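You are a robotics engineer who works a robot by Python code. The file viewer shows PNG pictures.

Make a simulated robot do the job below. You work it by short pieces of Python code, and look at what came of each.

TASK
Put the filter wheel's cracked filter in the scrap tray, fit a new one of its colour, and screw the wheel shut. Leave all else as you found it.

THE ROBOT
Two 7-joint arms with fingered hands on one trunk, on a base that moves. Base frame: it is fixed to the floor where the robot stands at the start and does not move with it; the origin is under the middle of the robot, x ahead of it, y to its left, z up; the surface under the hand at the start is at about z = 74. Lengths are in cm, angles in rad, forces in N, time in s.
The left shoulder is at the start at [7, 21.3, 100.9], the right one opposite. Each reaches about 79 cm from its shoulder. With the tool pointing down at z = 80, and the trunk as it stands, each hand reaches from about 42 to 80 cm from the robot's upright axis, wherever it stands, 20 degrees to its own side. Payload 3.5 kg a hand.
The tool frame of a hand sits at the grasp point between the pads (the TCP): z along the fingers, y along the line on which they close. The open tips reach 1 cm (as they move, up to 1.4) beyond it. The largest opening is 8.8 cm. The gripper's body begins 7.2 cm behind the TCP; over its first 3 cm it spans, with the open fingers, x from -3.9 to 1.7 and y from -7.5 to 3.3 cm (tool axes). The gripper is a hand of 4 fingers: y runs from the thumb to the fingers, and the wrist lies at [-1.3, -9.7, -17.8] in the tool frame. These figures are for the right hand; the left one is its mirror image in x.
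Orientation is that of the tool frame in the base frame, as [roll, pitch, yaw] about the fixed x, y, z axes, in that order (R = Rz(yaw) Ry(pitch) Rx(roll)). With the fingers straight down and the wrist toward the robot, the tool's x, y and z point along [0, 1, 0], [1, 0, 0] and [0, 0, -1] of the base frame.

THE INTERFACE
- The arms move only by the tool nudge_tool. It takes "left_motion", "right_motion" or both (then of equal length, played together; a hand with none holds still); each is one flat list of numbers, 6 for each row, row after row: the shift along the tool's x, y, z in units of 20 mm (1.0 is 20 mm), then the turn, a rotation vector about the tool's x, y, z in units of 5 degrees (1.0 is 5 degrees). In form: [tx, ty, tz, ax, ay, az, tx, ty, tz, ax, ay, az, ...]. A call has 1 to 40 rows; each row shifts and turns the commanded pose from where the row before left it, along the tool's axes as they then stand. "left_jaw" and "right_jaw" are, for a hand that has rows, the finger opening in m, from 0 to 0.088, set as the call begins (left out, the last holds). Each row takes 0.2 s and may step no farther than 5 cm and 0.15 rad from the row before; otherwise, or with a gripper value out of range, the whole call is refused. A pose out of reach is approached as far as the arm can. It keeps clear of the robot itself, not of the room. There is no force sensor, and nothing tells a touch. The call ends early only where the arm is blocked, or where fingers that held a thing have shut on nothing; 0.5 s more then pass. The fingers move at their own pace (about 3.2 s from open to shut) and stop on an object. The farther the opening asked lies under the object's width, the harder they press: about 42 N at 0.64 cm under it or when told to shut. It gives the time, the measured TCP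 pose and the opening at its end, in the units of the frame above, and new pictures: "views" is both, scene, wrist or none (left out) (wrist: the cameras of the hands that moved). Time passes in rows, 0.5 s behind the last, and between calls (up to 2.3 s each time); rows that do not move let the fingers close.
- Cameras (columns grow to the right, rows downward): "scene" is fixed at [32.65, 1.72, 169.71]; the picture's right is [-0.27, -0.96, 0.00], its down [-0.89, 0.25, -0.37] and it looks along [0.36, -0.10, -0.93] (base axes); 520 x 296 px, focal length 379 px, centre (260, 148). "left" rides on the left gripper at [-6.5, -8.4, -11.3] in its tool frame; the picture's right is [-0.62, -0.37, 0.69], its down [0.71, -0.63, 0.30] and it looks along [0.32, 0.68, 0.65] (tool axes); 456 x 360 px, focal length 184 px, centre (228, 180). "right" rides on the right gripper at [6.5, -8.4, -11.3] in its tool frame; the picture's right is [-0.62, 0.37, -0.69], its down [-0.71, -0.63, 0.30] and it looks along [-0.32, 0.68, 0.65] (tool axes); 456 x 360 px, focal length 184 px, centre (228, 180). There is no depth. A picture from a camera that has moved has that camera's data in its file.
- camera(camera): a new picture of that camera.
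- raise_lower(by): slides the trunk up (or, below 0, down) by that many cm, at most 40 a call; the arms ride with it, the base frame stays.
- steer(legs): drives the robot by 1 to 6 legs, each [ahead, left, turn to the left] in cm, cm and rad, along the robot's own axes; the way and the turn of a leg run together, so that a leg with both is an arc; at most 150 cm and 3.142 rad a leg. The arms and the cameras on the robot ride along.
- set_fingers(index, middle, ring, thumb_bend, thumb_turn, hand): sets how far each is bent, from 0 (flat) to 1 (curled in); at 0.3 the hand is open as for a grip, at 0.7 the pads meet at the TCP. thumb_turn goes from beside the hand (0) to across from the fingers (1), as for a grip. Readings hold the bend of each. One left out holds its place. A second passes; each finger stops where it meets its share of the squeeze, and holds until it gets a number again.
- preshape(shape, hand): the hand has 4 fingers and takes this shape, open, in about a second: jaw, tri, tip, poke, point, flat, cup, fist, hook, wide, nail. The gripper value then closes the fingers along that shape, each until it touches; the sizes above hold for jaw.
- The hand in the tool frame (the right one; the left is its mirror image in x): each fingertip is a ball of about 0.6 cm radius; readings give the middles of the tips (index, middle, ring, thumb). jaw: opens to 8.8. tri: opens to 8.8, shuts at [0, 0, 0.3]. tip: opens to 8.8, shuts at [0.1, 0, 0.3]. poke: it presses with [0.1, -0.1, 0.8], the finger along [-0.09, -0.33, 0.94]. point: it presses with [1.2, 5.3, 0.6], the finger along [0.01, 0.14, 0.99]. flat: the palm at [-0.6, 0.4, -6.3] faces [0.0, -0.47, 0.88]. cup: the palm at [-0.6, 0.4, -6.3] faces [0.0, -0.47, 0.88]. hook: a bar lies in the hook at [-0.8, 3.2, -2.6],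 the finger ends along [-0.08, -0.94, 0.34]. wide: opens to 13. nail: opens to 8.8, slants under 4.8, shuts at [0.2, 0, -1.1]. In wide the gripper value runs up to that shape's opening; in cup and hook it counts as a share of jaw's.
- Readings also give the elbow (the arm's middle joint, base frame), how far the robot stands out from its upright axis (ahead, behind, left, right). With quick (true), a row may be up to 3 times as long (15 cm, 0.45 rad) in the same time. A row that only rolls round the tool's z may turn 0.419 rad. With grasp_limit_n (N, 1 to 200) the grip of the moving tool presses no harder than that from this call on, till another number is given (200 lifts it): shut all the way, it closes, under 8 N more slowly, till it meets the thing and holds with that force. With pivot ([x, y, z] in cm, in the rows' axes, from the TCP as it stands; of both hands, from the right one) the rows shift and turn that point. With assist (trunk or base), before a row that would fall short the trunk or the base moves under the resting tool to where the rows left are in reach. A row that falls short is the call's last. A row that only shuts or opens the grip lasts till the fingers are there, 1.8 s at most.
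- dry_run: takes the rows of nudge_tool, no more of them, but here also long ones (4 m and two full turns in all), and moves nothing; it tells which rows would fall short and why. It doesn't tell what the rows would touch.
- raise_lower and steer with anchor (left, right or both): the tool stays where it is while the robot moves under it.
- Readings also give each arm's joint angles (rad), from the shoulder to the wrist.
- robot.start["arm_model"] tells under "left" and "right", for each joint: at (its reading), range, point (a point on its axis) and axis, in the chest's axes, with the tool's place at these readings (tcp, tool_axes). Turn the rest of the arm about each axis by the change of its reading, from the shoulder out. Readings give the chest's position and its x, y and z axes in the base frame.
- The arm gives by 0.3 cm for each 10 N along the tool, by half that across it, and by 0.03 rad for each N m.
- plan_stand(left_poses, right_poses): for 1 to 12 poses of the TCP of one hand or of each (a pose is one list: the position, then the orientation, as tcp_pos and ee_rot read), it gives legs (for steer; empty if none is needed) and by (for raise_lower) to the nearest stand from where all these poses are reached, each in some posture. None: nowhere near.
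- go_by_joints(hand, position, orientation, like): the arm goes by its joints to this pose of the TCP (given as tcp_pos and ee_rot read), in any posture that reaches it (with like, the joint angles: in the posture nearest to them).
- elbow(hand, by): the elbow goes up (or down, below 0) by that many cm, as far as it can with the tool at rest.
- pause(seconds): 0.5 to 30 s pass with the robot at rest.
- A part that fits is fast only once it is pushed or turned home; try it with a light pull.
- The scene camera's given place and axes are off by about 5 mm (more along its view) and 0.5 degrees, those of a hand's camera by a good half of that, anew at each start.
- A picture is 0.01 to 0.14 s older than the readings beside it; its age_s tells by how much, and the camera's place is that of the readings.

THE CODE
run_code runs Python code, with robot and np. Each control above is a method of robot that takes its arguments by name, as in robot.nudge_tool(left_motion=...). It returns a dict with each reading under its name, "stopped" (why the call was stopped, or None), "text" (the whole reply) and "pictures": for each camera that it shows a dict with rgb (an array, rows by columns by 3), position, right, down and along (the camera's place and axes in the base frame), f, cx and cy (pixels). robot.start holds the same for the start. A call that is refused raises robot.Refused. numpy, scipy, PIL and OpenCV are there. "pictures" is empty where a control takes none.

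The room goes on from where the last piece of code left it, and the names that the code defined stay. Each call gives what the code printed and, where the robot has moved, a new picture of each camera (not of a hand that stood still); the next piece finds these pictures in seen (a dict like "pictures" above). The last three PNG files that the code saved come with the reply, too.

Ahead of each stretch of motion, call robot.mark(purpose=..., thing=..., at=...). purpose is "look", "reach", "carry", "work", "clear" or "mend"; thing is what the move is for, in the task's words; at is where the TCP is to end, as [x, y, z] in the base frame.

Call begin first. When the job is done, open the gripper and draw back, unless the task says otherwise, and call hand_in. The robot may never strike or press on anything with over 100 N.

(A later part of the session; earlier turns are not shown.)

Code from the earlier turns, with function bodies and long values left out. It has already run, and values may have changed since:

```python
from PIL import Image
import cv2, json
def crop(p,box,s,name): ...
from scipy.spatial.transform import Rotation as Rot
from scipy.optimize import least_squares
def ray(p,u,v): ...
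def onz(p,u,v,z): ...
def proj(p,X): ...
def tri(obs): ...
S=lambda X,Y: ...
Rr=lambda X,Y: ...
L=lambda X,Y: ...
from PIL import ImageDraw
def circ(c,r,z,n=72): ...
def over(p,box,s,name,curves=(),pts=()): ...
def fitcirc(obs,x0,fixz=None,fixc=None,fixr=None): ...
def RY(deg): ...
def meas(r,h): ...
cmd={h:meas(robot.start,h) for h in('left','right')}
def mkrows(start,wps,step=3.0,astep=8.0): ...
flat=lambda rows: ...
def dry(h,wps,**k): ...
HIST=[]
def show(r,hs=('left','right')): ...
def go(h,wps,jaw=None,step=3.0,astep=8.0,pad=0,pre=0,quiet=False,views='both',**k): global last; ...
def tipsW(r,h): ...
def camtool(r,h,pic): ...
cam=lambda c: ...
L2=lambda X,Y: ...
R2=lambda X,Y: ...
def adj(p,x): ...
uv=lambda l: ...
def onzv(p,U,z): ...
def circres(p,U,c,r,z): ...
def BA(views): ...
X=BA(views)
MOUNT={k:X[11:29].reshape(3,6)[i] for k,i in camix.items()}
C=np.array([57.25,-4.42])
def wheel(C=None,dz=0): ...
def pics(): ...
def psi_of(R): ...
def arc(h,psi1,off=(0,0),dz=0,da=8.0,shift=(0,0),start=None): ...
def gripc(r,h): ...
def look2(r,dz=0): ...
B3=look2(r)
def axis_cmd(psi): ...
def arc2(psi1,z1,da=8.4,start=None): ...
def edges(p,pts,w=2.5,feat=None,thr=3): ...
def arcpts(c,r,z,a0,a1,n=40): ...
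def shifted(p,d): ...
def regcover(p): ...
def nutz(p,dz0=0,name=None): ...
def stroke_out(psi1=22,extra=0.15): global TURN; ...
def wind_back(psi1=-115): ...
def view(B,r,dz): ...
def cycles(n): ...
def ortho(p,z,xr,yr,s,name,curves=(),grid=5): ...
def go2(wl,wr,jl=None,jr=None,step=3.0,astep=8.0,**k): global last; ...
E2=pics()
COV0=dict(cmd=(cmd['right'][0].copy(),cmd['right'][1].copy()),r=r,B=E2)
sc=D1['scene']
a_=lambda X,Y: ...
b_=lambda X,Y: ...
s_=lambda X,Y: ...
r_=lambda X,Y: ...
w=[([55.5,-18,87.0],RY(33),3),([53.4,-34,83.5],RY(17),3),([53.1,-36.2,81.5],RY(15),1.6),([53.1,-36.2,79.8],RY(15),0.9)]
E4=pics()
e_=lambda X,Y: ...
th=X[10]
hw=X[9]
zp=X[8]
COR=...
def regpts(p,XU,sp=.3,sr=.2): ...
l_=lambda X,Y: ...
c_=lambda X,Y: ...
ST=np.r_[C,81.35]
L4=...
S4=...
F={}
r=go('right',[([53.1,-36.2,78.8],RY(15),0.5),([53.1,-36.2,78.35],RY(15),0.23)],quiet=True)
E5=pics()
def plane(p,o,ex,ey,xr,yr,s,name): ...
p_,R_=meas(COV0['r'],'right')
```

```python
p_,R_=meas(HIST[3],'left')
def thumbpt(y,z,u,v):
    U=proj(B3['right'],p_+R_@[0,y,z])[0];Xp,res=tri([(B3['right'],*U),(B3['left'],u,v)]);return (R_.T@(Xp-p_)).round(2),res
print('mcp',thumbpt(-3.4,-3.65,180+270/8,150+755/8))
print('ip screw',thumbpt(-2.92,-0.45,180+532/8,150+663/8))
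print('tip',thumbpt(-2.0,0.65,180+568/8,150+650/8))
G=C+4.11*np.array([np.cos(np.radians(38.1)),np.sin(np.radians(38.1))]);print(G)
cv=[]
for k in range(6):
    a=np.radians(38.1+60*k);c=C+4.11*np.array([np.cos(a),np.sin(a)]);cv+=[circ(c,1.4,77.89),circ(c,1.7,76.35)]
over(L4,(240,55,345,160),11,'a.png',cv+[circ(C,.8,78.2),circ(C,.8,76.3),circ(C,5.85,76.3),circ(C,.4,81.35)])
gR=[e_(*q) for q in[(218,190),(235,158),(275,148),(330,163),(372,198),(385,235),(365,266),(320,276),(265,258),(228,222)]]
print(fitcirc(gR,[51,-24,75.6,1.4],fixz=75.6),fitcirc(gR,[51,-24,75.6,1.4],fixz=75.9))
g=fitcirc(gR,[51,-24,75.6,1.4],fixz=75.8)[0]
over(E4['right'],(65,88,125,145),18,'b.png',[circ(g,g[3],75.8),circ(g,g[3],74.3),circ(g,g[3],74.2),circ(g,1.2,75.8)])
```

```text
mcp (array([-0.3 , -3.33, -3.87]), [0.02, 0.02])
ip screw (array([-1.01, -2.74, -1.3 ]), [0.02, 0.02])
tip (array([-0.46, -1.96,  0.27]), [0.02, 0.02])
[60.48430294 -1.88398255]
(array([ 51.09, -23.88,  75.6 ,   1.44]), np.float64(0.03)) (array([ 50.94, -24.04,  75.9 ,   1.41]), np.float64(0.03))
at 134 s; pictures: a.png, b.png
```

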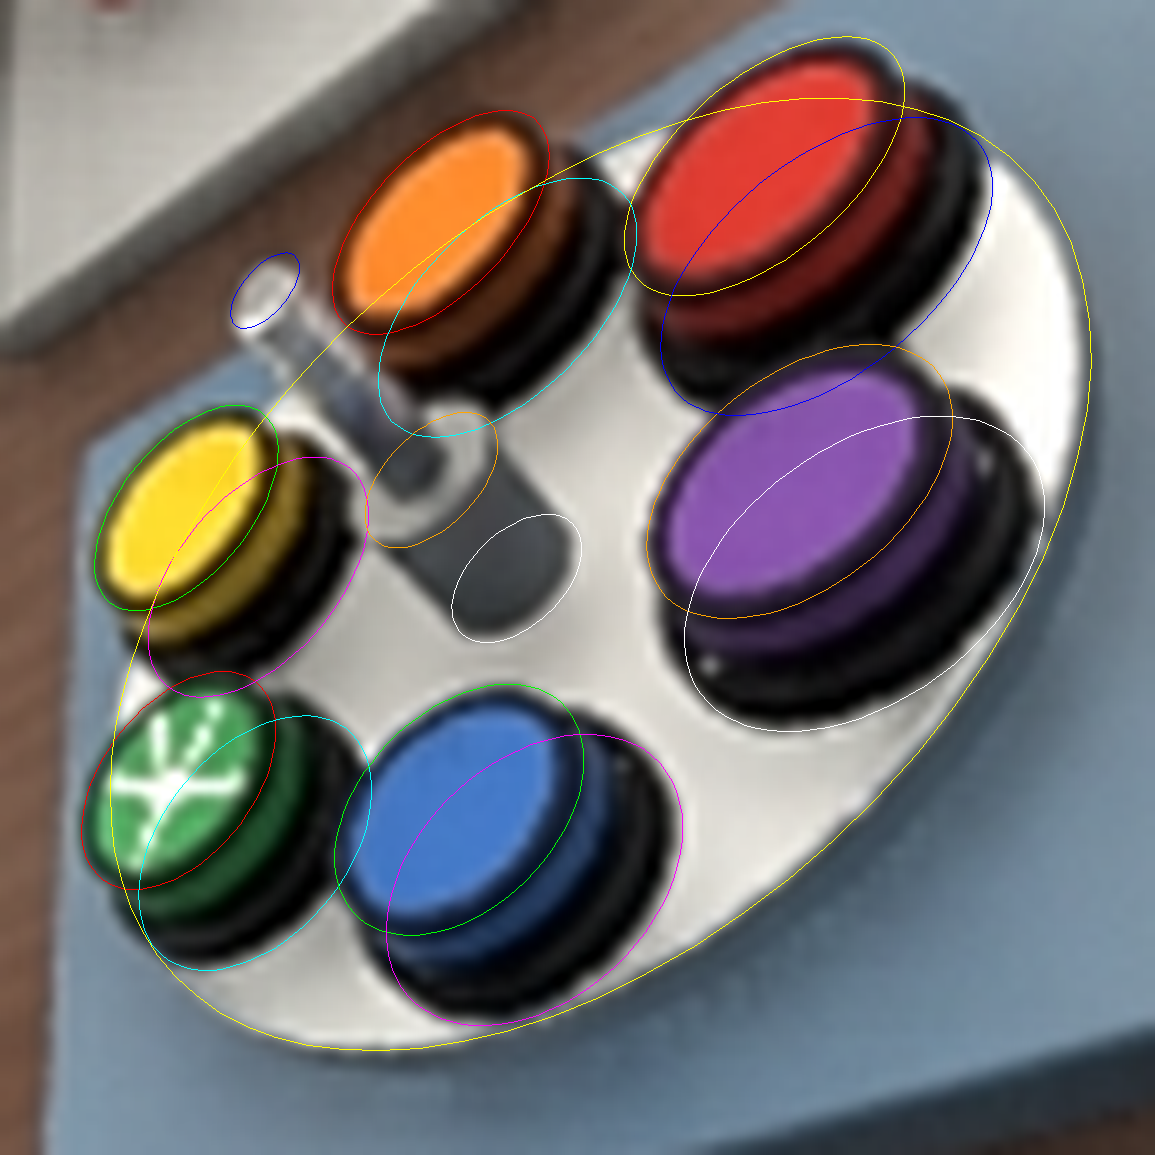

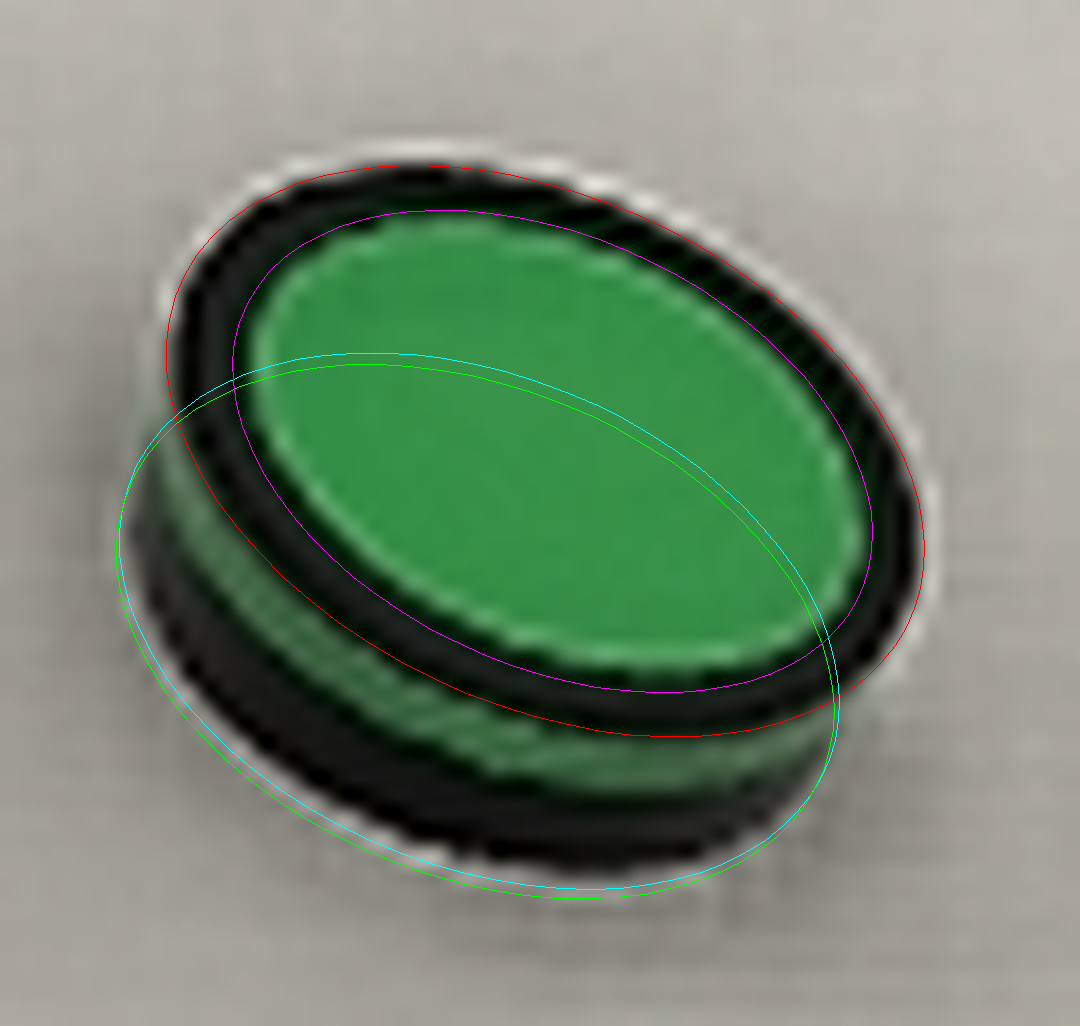

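```python
COV1=dict(cmd=(cmd['right'][0].copy(),cmd['right'][1].copy()),r=r,B=E5)
robot.mark(purpose='clear',thing='filter wheel cover',at=[53.1,-36.2,81.5])
r=go('right',[([53.1,-36.2,78.7],RY(15),0.12),([53.1,-36.2,78.75],RY(15),0.02),([53.1,-36.2,81.5],RY(15),1.0)],jaw=5.3)
E6=pics()
robot.mark(purpose='reach',thing='cracked filter',at=[60.48,-1.88,77.9])
w=[([54,-32.5,84.3],RY(15),2.5),([60.2,-5,84.3],RY(13),3.2),([60.33,-1.98,83.0],RY(13),1.7),([60.33,-1.98,79.9],RY(13),0.8)]
t=dry('right',w+[([60.33,-1.98,77.9],RY(13))])[0]['text'];print(t)
if t.startswith('every'):
    r=go('right',w,jaw=3.8)
    F1=pics()
    def filt(): return [circ(C+4.11*np.array([np.cos(a),np.sin(a)]),1.15,77.89) for a in np.radians(38.1+60*np.arange(6))]+[circ(C,.4,81.35)]
    over(F1['right'],(130,160,280,310),7,'a.png',filt(),tipsW(r,'right'))
    over(F1['left'],(205,50,345,170),8,'b.png',filt(),tipsW(r,'right'))
```

```text
t 136.3 stopped None
right pos [ 53.01 -36.31  81.65] cmd [ 53.1 -36.2  81.5] psi 15.1 rot err deg [-0.05  0.2   0.08] gap 5.29 
   tips [[0.85, 3.17, 0.27], [-0.82, 3.19, 0.31], [-2.09, -0.62, -4.71], [0.1, -3.2, 0.26]] bend [0.46, 0.46, 0.95, 0.46, 0.99] 
   q [2.573, 0.565, -0.215, 1.794, -0.14, -0.176, -0.796] elbow [22.75, -37.7, 120.07]
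chest [0.37, -0.16, 101.0]
every row is in reach
right fingertips at the last pose, as now bent (base frame): [[63.2, -0.5, 77.7], [63.5, -2.1, 77.7], [60.1, -4.2, 82.7], [57.0, -2.8, 77.7]]
t 140.9 stopped None
right pos [60.34 -1.9  80.2 ] cmd [60.33 -1.98 79.9 ] psi 13.2 rot err deg [0.22 0.08 0.19] gap 3.78 
   tips [[0.66, 2.48, 0.26], [-0.72, 2.39, 0.22], [-2.07, -0.6, -4.59], [-0.05, -2.6, 0.26]] bend [0.53, 0.53, 0.95, 0.52, 1.0] 
   q [2.267, -0.169, 0.375, 1.518, 0.227, -0.084, -0.017] elbow [30.98, -15.12, 117.59]
chest [0.35, 0.05, 101.03]
at 141 s; pictures: scene, right, a.png, b.png
```

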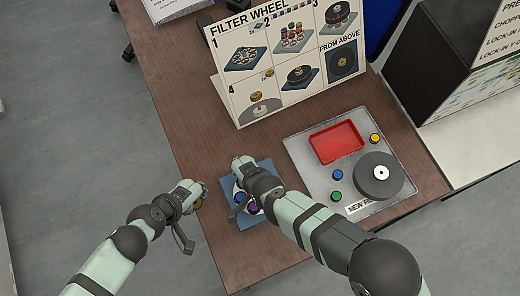

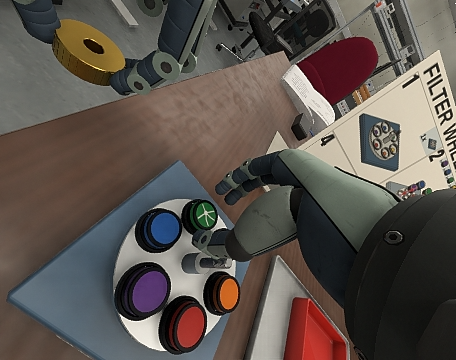

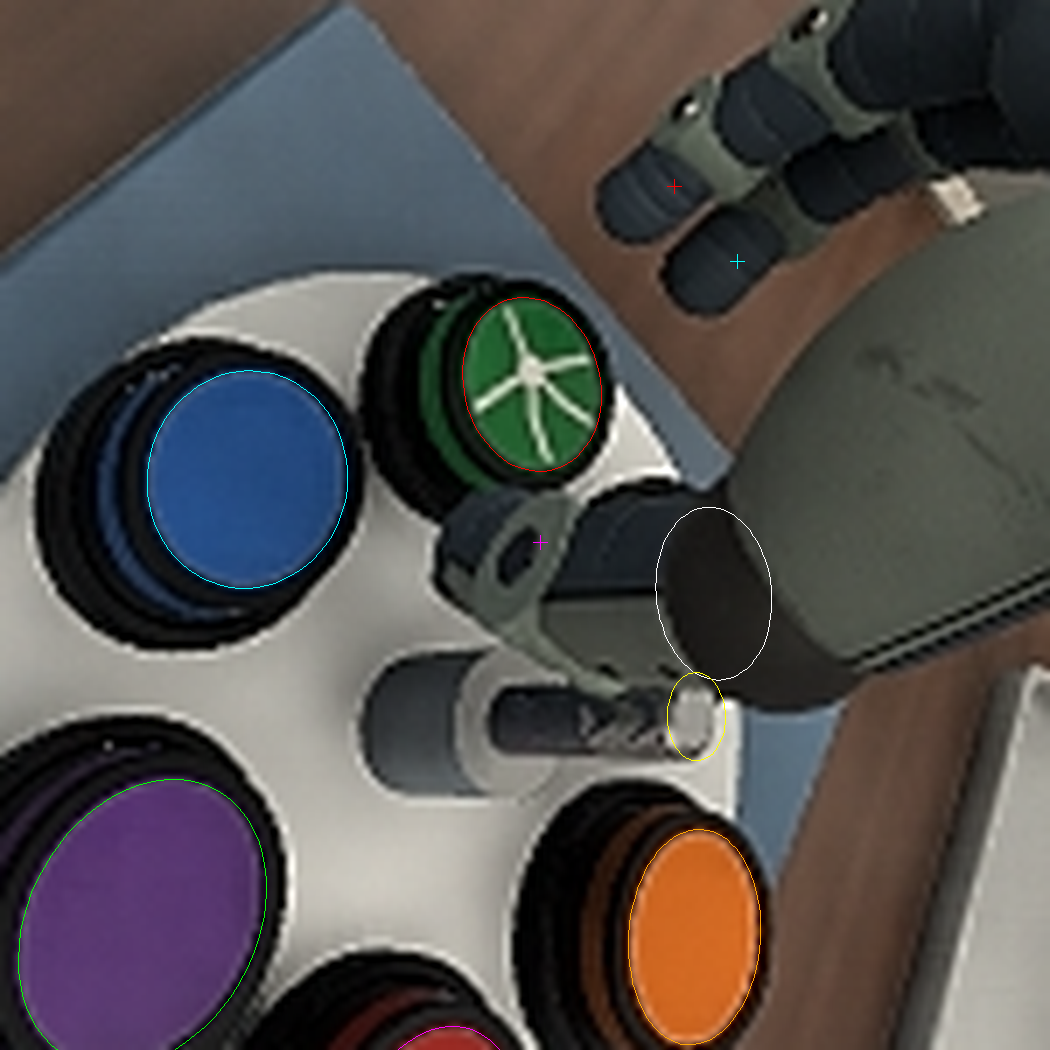

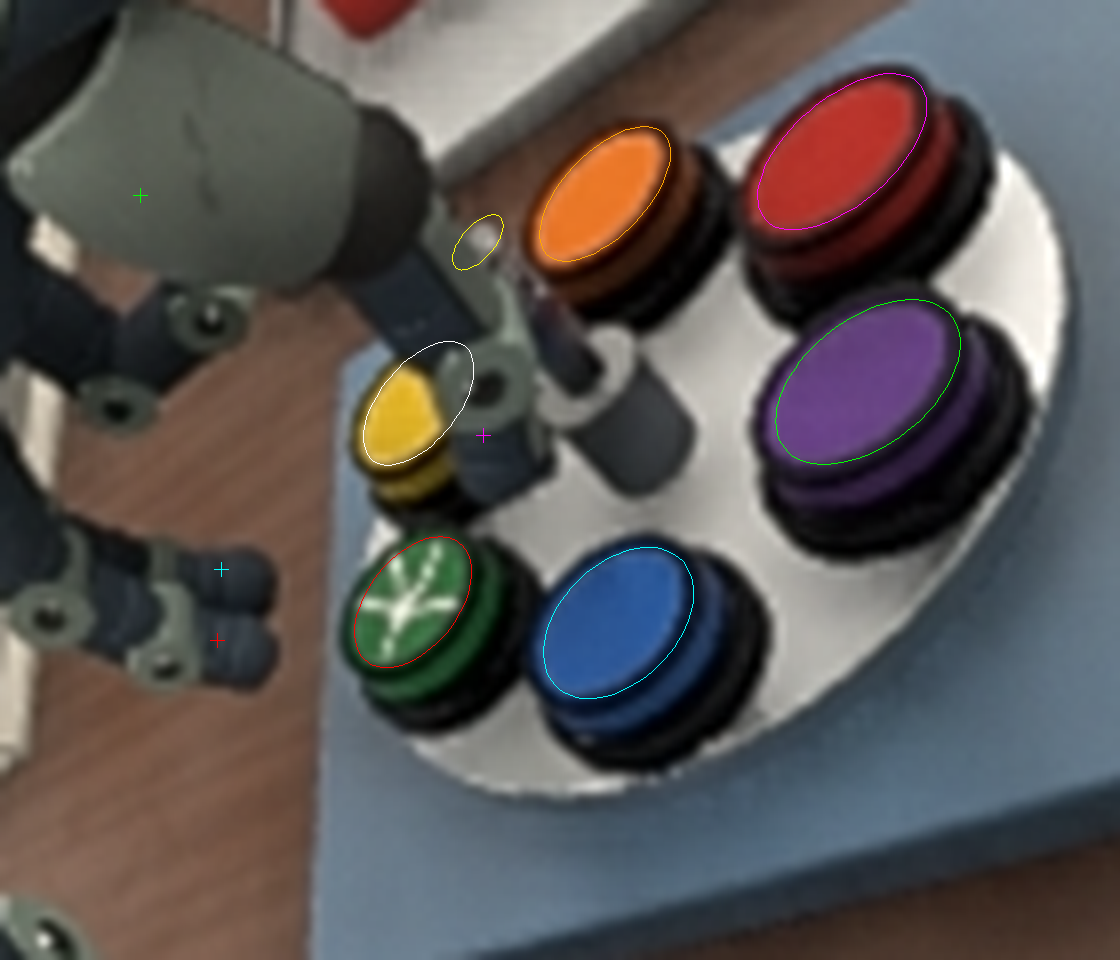

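```python
FC=[C+4.11*np.array([np.cos(a),np.sin(a)]) for a in np.radians(38.1+60*np.arange(6))]
chroma=lambda im:im.max(2)-im.min(2)+0.3*im.max(2)
def regfilt(p,ks=(1,2,3,4),sr=.15):
    x=np.zeros(6)
    for w in(2.0,1.2):
        Es=[edges(adj(p,x),circ(FC[k],1.15,77.89,60),w,feat=chroma,thr=6) for k in ks]
        def f(y):
            q=adj(p,y[:6]);return np.concatenate([circres(q,E,FC[k],y[6],77.89)/.6 for E,k in zip(Es,ks)]+[y[:3]/.2,y[3:6]/sr])
        rr=least_squares(f,np.r_[x,1.15],loss='soft_l1',f_scale=1);x=rr.x[:6]
    print('regfilt',rr.x.round(2),'rms px',round(float(np.sqrt(np.mean(rr.fun[:-6]**2))*.6),2));return adj(p,x)
CT={'right':dict(position=np.array([6.5,-8.4,-11.3]),right=np.array([-.620,.370,-.692]),down=np.array([-.715,-.630,.304]),along=np.array([-.323,.683,.655])),
    'left':dict(position=np.array([-6.5,-8.4,-11.3]),right=np.array([-.620,-.369,.692]),down=np.array([.714,-.630,.305]),along=np.array([.324,.683,.654]))}
def tcp_from_cam(q,h):
    c=adj(CT[h],MOUNT[h]);Bt=np.array([c['right'],c['down'],c['along']]).T;Bw=np.array([q['right'],q['down'],q['along']]).T
    R=Rot.from_matrix(Bw@np.linalg.inv(Bt)).as_matrix();return q['position']-R@c['position'],R
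qR=regfilt(F1['right']);qL=regfilt(F1['left'])
pt,Rt=tcp_from_cam(qR,'right');print(pt.round(2),psi_of(Rt),Rt[:,2].round(3))
for n,a,b in[('index',(638,203),(243,653)),('middle',(705,274),(240,583)),('thumb',(485,555),(505,460))]:
    Xp=tri([(qR,130+a[0]/7,160+a[1]/7),(qL,205+b[0]/8,50+b[1]/8)]);print(n,Xp,(Rt.T@(Xp[0]-pt)).round(2))
for k in range(5):
    E1_=edges(qR,circ(FC[k],1.15,77.89,60),1.2,feat=chroma,thr=6)
    print(k,(least_squares(lambda x:circres(qR,E1_,x[:2],x[2],77.89),np.r_[FC[k],1.15],loss='cauchy',f_scale=.3).x-np.r_[FC[k],0]).round(2))
print('hub grip tcp',tcp_from_cam(regcover(E2['right'])[0],'right')[0].round(2))
```

```text
regfilt [ 0.02  0.03  0.02  0.07 -0.08 -0.11  1.13] rms px 0.17
regfilt [ 0.09  0.11 -0.17  0.13 -0.04 -0.08  1.13] rms px 0.15
[60.32 -2.   79.99] 13.129586095487111 [ 0.001  0.003 -1.   ]
index (array([62.38, -0.65, 79.44]), [0.01, 0.01]) [0.84 2.31 0.56]
middle (array([62.67, -2.01, 79.53]), [0.03, 0.03]) [-0.55  2.29  0.46]
thumb (array([57.52, -2.34, 79.52]), [0.06, 0.06]) [ 0.3  -2.8   0.47]
0 [-0.   -0.01  1.13]
1 [-0.   -0.01  1.14]
2 [0.   0.01 1.14]
3 [-0.    0.    1.13]
4 [ 0.   -0.01  1.13]
hub grip tcp [57.43 -4.37 80.08]
at 141 s; pictures: none, as the robot has not moved
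```

```python
r=go('right',[([60.65,-1.95,79.2],RY(13),0.5),([60.65,-1.95,77.9],RY(13),0.45)])
F2=pics();qR=regfilt(F2['right']);qL=regfilt(F2['left']);print(tcp_from_cam(qR,'right')[0].round(2))
over(qR,(140,150,290,300),7,'a.png',filt()[:1])
over(qL,(205,60,335,175),8,'b.png',filt()[:1])
```

```text
t 142.3 stopped None
right pos [60.56 -2.01 77.97] cmd [60.65 -1.95 77.9 ] psi 13.2 rot err deg [0.22 0.08 0.19] gap 3.78 
   tips [[0.66, 2.48, 0.26], [-0.72, 2.39, 0.22], [-2.07, -0.6, -4.59], [-0.05, -2.6, 0.26]] bend [0.53, 0.53, 0.95, 0.52, 1.0] 
   q [2.211, -0.178, 0.361, 1.496, 0.222, -0.054, -0.021] elbow [31.72, -15.19, 115.89]
chest [0.35, 0.06, 101.03]
regfilt [-0.01  0.04 -0.04  0.02  0.02 -0.07  1.13] rms px 0.19
regfilt [ 0.08  0.13 -0.16  0.15 -0.01 -0.1   1.14] rms px 0.15
[60.67 -2.05 78.03]
at 142 s; pictures: scene, right, a.png, b.png
```

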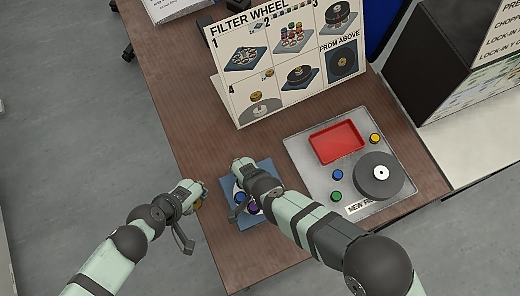

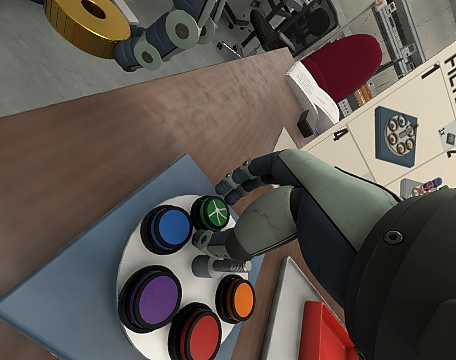

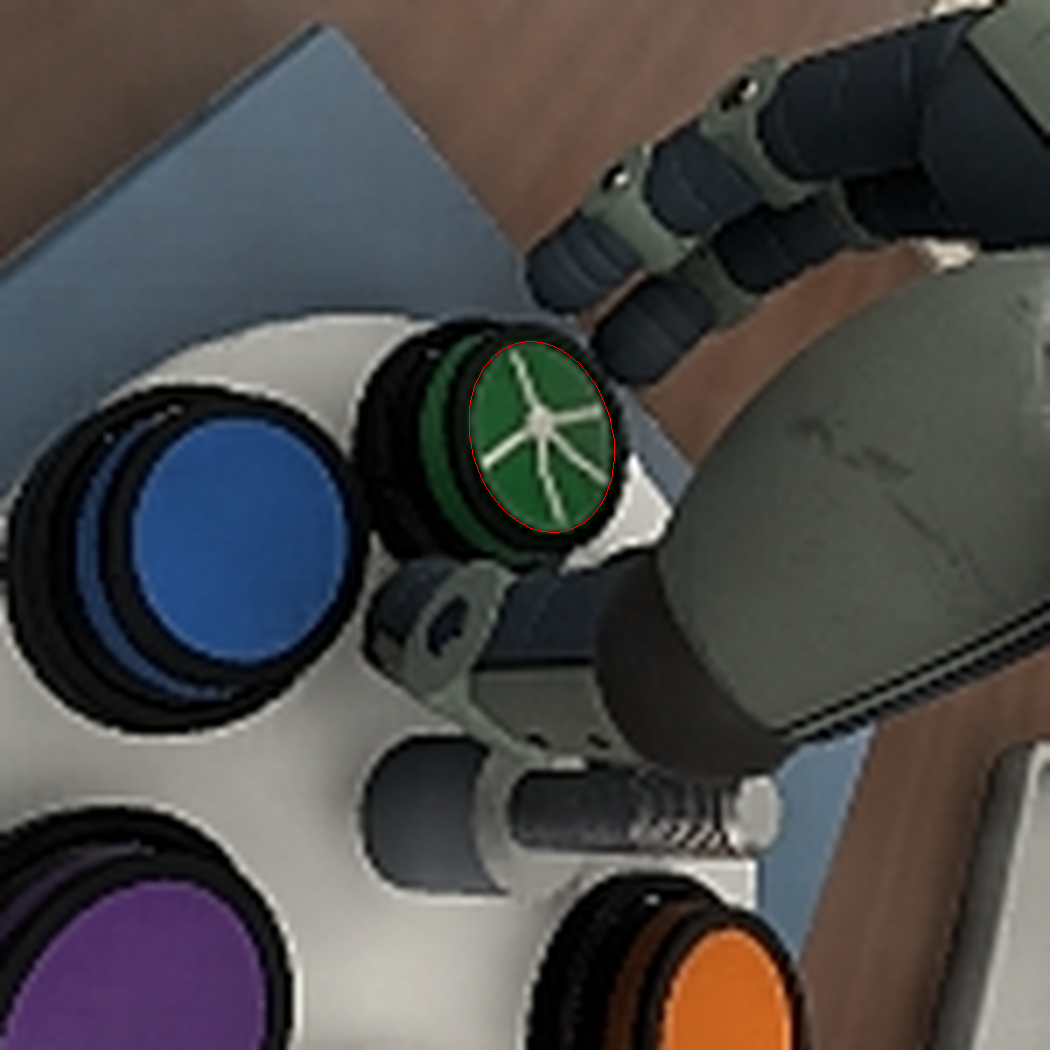

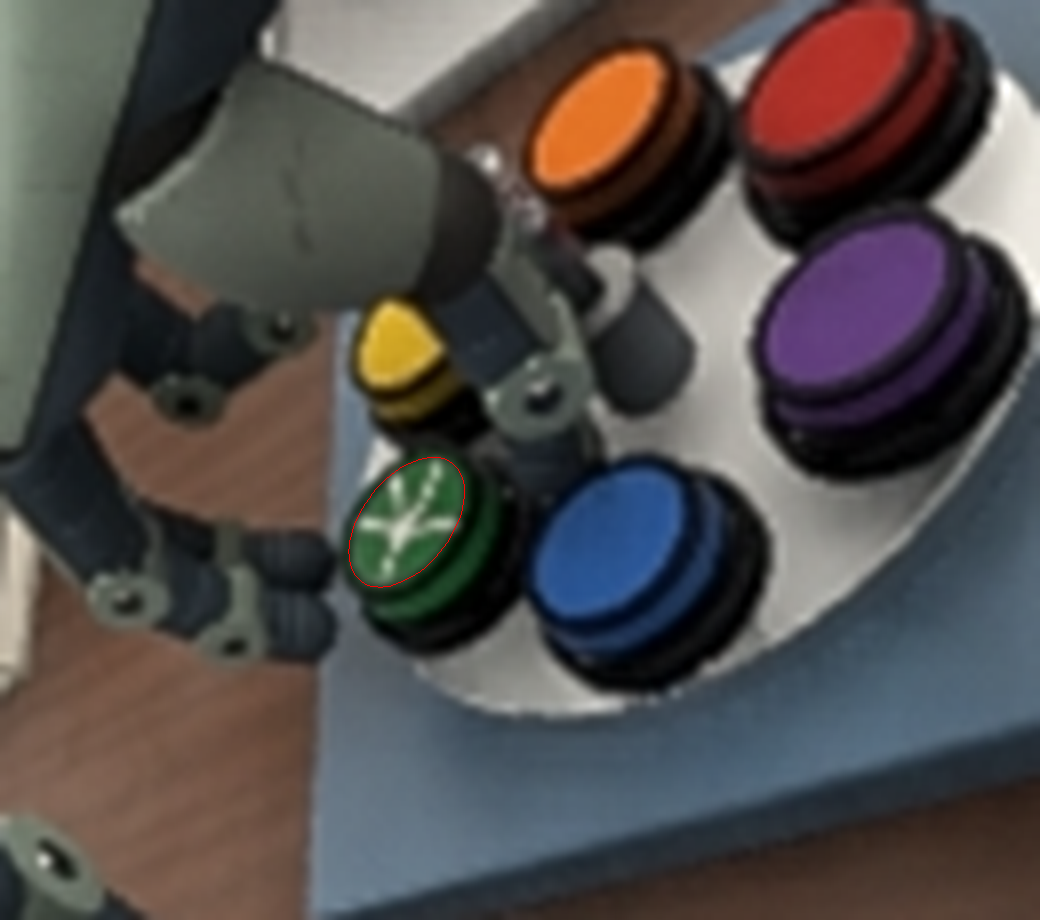

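```python
r=go('right',[([60.65,-1.88,77.82],RY(13))],jaw=0,pad=4,grasp_limit_n=12);print(gripc(r,'right'))
F3=pics();qR=regfilt(F3['right']);qL=regfilt(F3['left']);print(tcp_from_cam(qR,'right')[0].round(2))
over(qR,(160,160,270,270),9,'a.png',filt()[:1])
over(qL,(205,60,335,175),8,'b.png',filt()[:1])
```

```text
t 143.7 stopped None
right pos [60.59 -1.87 77.92] cmd [60.65 -1.88 77.82] psi 13.2 rot err deg [ 0.24 -0.04  0.19] gap 2.34 
   tips [[0.71, 1.6, 0.28], [-0.7, 1.85, 0.27], [-2.1, -0.57, -4.94], [0.08, -1.84, 0.25]] bend [0.6, 0.59, 0.97, 0.59, 1.0] 
   q [2.21, -0.18, 0.361, 1.491, 0.223, -0.054, -0.019] elbow [32.12, -15.28, 116.15]
chest [0.33, 0.05, 101.03]
(array([-0.3 ,  0.01]), 1.89)
regfilt [-0.06  0.1  -0.03  0.06 -0.09 -0.05  1.13] rms px 0.21
regfilt [ 0.09  0.11 -0.17  0.14 -0.02 -0.11  1.13] rms px 0.15
[60.7  -1.97 77.97]
at 144 s; pictures: scene, right, a.png, b.png
```

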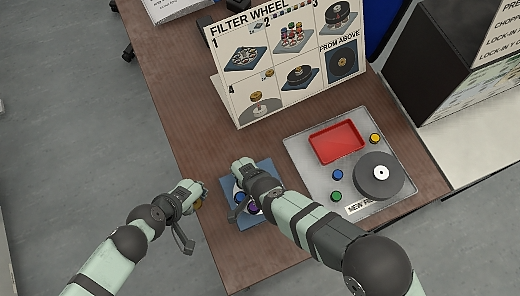

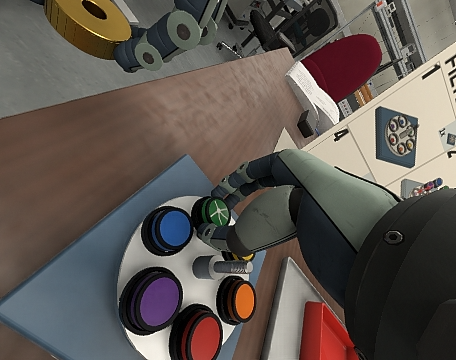

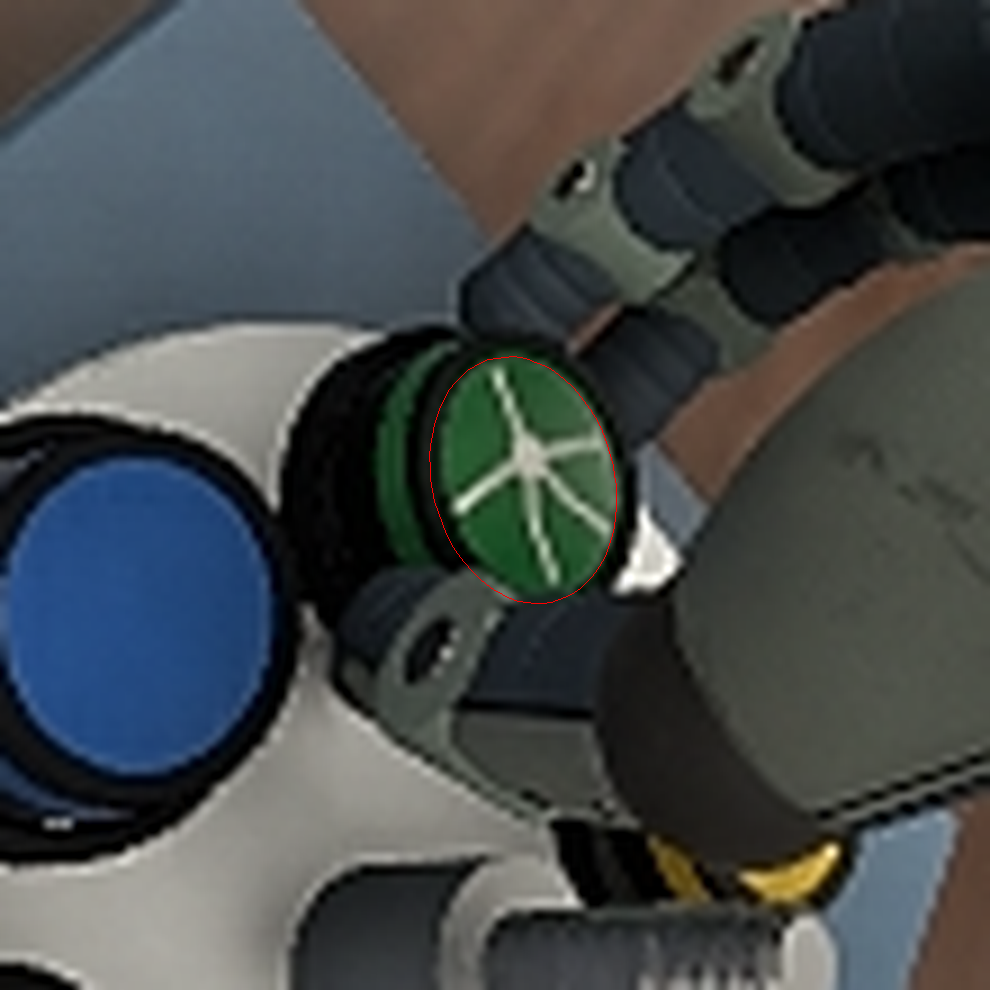

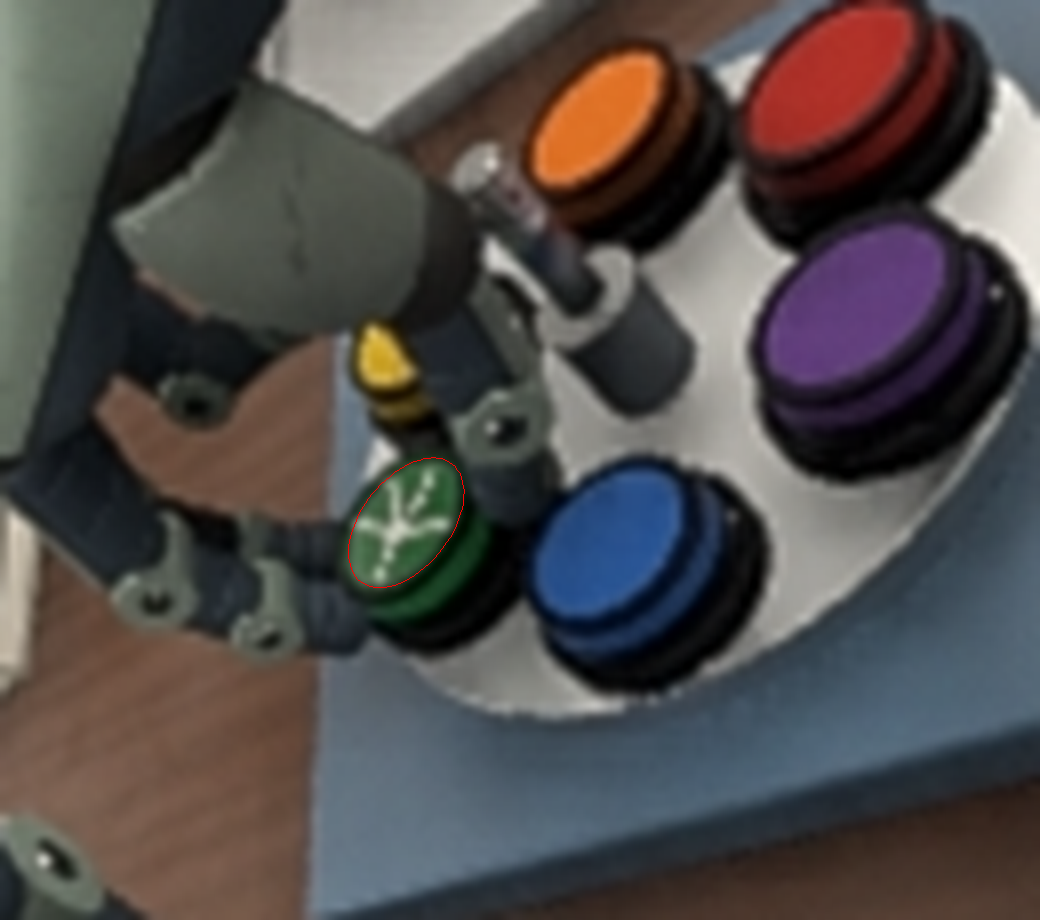

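```python
print([onz(sc,u,v,74).round(1) for u,v in[(417,126),(381,72)]])
SOCK=dict(cmd=(cmd['right'][0].copy(),cmd['right'][1].copy()),B=F3)
robot.mark(purpose='carry',thing='cracked filter',at=[64.8,-28.9,76.1])
p=cmd['right'][0]
w=[(p+[0,0,1.0],RY(13),0.35),(p+[0.3,0.2,5.8],RY(13),1.3)]
w2=[([64.5,-25.5,83.3],RY(56),3.2),([64.8,-28.9,81.0],RY(60),2.2),([64.8,-28.9,79.0],RY(60),1.0)]
t=dry('right',w+w2+[([64.8,-28.9,76.0],RY(60))])[0]['text'];print(t)
r=go('right',w+w2)
F4=pics()
crop(F4['right'],(80,110,320,350),4.5,'a.png')
crop(F4['left'],(240,55,345,160),10,'b.png')
crop(F4['scene'],(215,150,305,235),12,'c.png')
```

```text
[array([ 64. , -52.9,  74. ]), array([ 83.1, -50. ,  74. ])]
every row is in reach
right fingertips at the last pose, as now bent (base frame): [[64.9, -27.2, 75.8], [66.3, -27.7, 75.8], [66.3, -30.5, 81.0], [63.9, -30.5, 75.9]]
t 148.6 stopped None
right pos [ 64.66 -28.94  78.74] cmd [ 64.8 -28.9  79. ] psi 60.1 rot err deg [0.25 0.25 0.11] gap 1.91 
   tips [[0.72, 1.5, 0.37], [-0.66, 1.59, 0.3], [-2.02, -0.31, -5.53], [0.01, -1.8, 0.26]] bend [0.62, 0.61, 1.0, 0.6, 1.0] 
   q [1.841, 0.469, 0.22, 0.726, -0.552, -0.948, -0.984] elbow [33.27, -34.11, 105.15]
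chest [0.41, -0.13, 100.85]
at 149 s; pictures: scene, right, a.png, b.png, c.png
```

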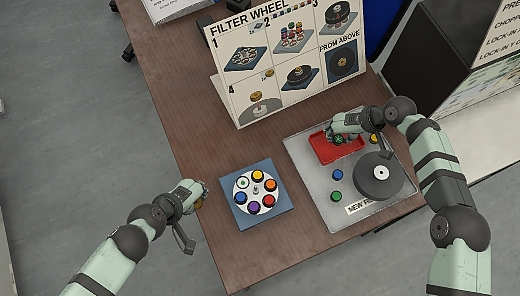

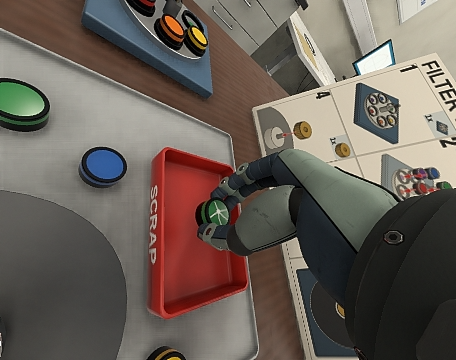

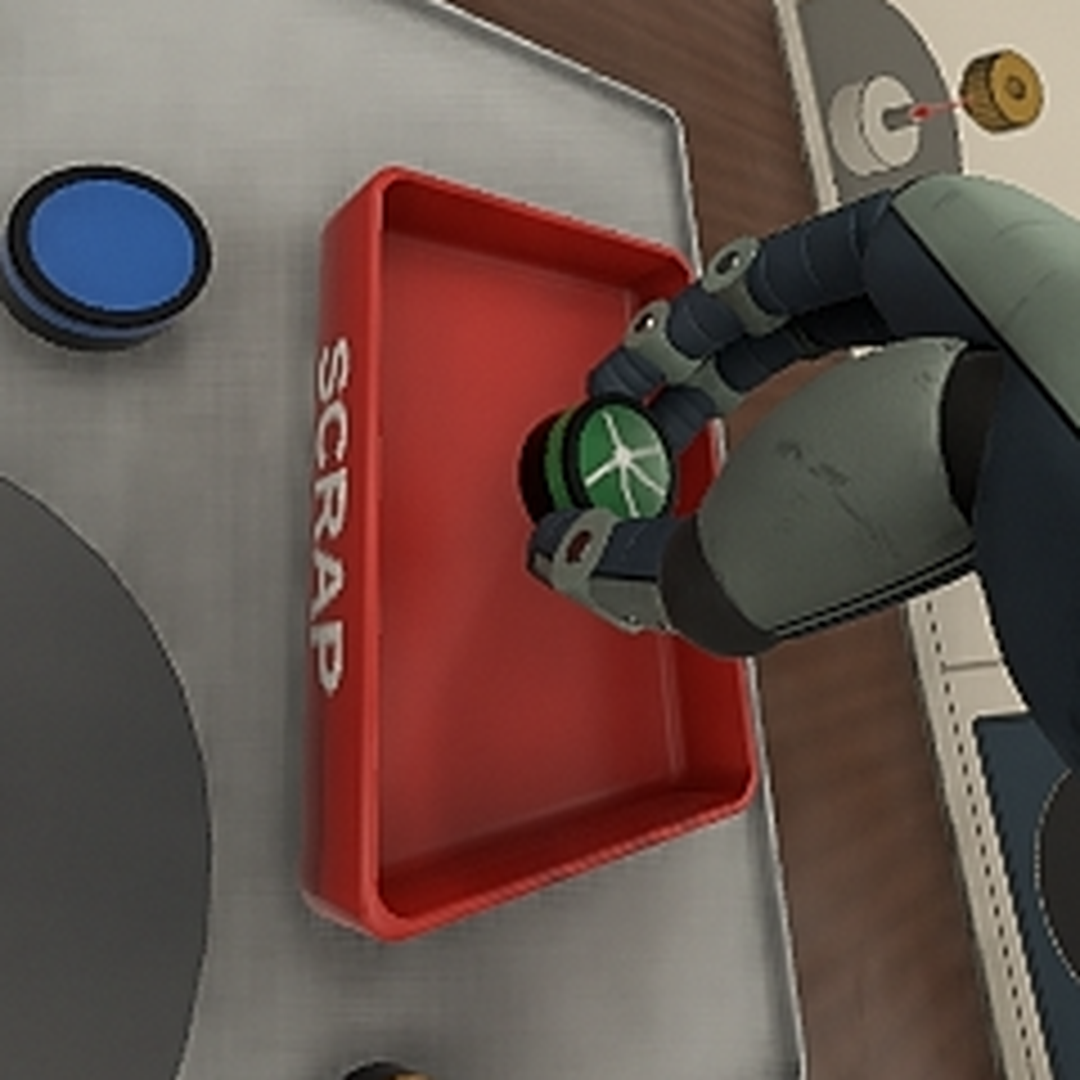

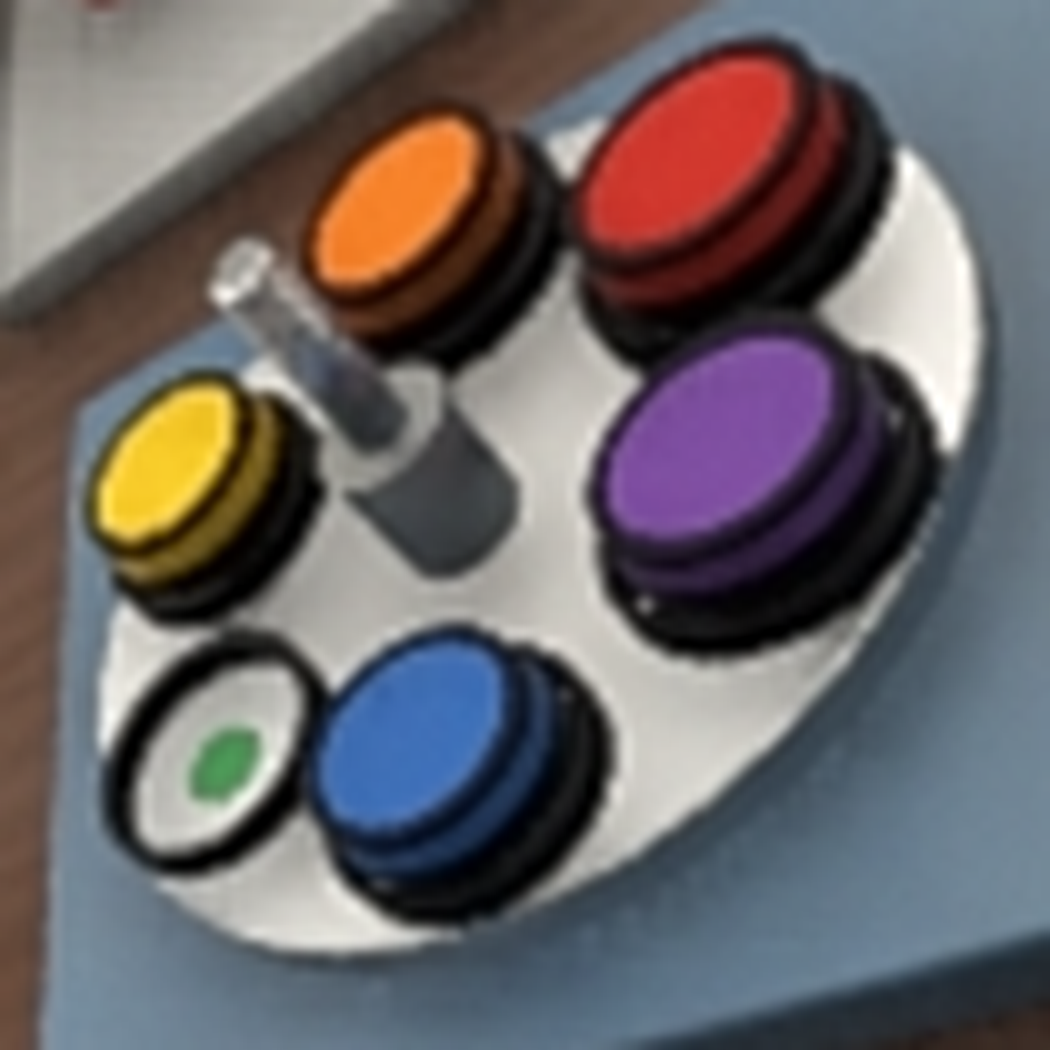

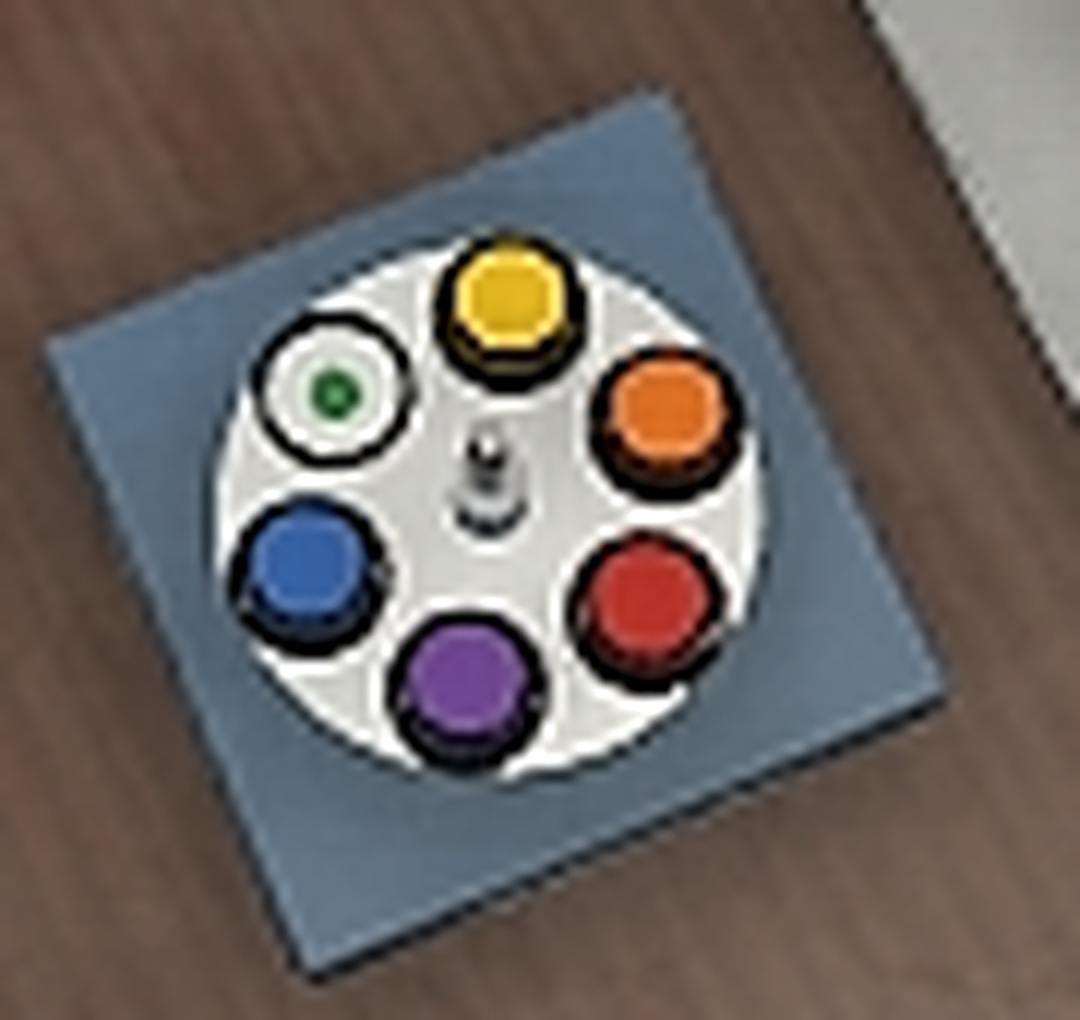

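```python
def fitglass(ps,c0,fixr=1.135,ws=(4,2,1.2)):
    x=np.array(c0,float)
    for w in ws:
        Es=[edges(p,circ(x,1.135,x[2],80),w,feat=chroma,thr=6) for p in ps]
        x=least_squares(lambda y:np.concatenate([circres(p,E,y[:2],fixr,y[2]) for p,E in zip(ps,Es)]),x,loss='cauchy',f_scale=.3).x
    return x.round(2)
for n,p in[('E4',E4['right']),('E5',E5['right']),('E6',E6['right']),('F4',F4['right'])]:
    print(n,'green',fitglass([p],[51,-24,75.75]),'blue',fitglass([p],[56.25,-26.3,75.75]))
print('joint',fitglass([E4['right'],E6['right'],F4['right']],[51,-24,75.75]),fitglass([E4['right'],E6['right'],F4['right']],[56.25,-26.3,75.75]))
f_=lambda X,Y:(F4['right'],80+X/4.5,110+Y/4.5)
print('rim near-left',tri([f_(377,168),e_(637,125)]),'rim far-left',tri([f_(688,262),e_(782,80)]),'rim far-right',tri([f_(757,800),e_(968,362)]))
print('floor far-left',tri([f_(628,290),e_(748,125)]),'floor far-right',tri([f_(682,790),e_(922,378)]),'outer foot',tri([f_(320,232),e_(600,180)]))
print([onz(*f_(*q),76.8).round(1) for q in[(377,168),(688,262),(757,800),(370,940)]])
```

```text
E4 green [ 50.97 -24.    75.87] blue [ 56.4  -26.31  75.75]
E5 green [ 50.9  -24.17  75.64] blue [ 56.29 -26.52  75.6 ]
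E6 green [ 50.95 -24.01  75.86] blue [ 56.31 -26.37  75.83]
F4 green [ 50.79 -23.94  75.6 ] blue [ 56.13 -26.43  75.79]
joint [ 50.95 -24.02  75.89] [ 56.13 -26.45  76.06]
rim near-left (array([ 59.51, -23.81,  77.27]), [0.17, 0.17]) rim far-left (array([ 68.04, -22.42,  77.04]), [0.15, 0.15]) rim far-right (array([ 69.13, -34.68,  77.67]), [0.05, 0.05])
floor far-left (array([ 67.48, -22.85,  75.25]), [0.08, 0.08]) floor far-right (array([ 69.2 , -34.52,  75.48]), [0.16, 0.16]) outer foot (array([ 59.5 , -24.09,  74.91]), [0.26, 0.26])
[array([ 59.6, -23.7,  76.8]), array([ 68.2, -22.4,  76.8]), array([ 70.1, -34.8,  76.8]), array([ 61.6, -36.1,  76.8])]
at 149 s; pictures: none, as the robot has not moved
```

```python
r=go('right',[([64.9,-29.1,77.0],RY(60),0.7),([64.9,-29.1,76.2],RY(60),0.27)])
F5=pics()
crop(F5['right'],(120,110,320,350),4.5,'a.png')
```

```text
t 150.1 stopped None
right pos [ 64.91 -29.09  76.19] cmd [ 64.9 -29.1  76.2] psi 60.1 rot err deg [0.25 0.25 0.11] gap 1.94 
   tips [[0.82, 1.55, 0.31], [-0.78, 1.5, 0.32], [-2.02, -0.31, -5.53], [0.02, -1.78, 0.35]] bend [0.62, 0.62, 1.0, 0.6, 1.0] 
   q [1.749, 0.468, 0.265, 0.651, -0.543, -0.953, -1.009] elbow [34.49, -33.88, 102.83]
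chest [0.41, -0.14, 100.85]
at 150 s; pictures: scene, right, a.png
```

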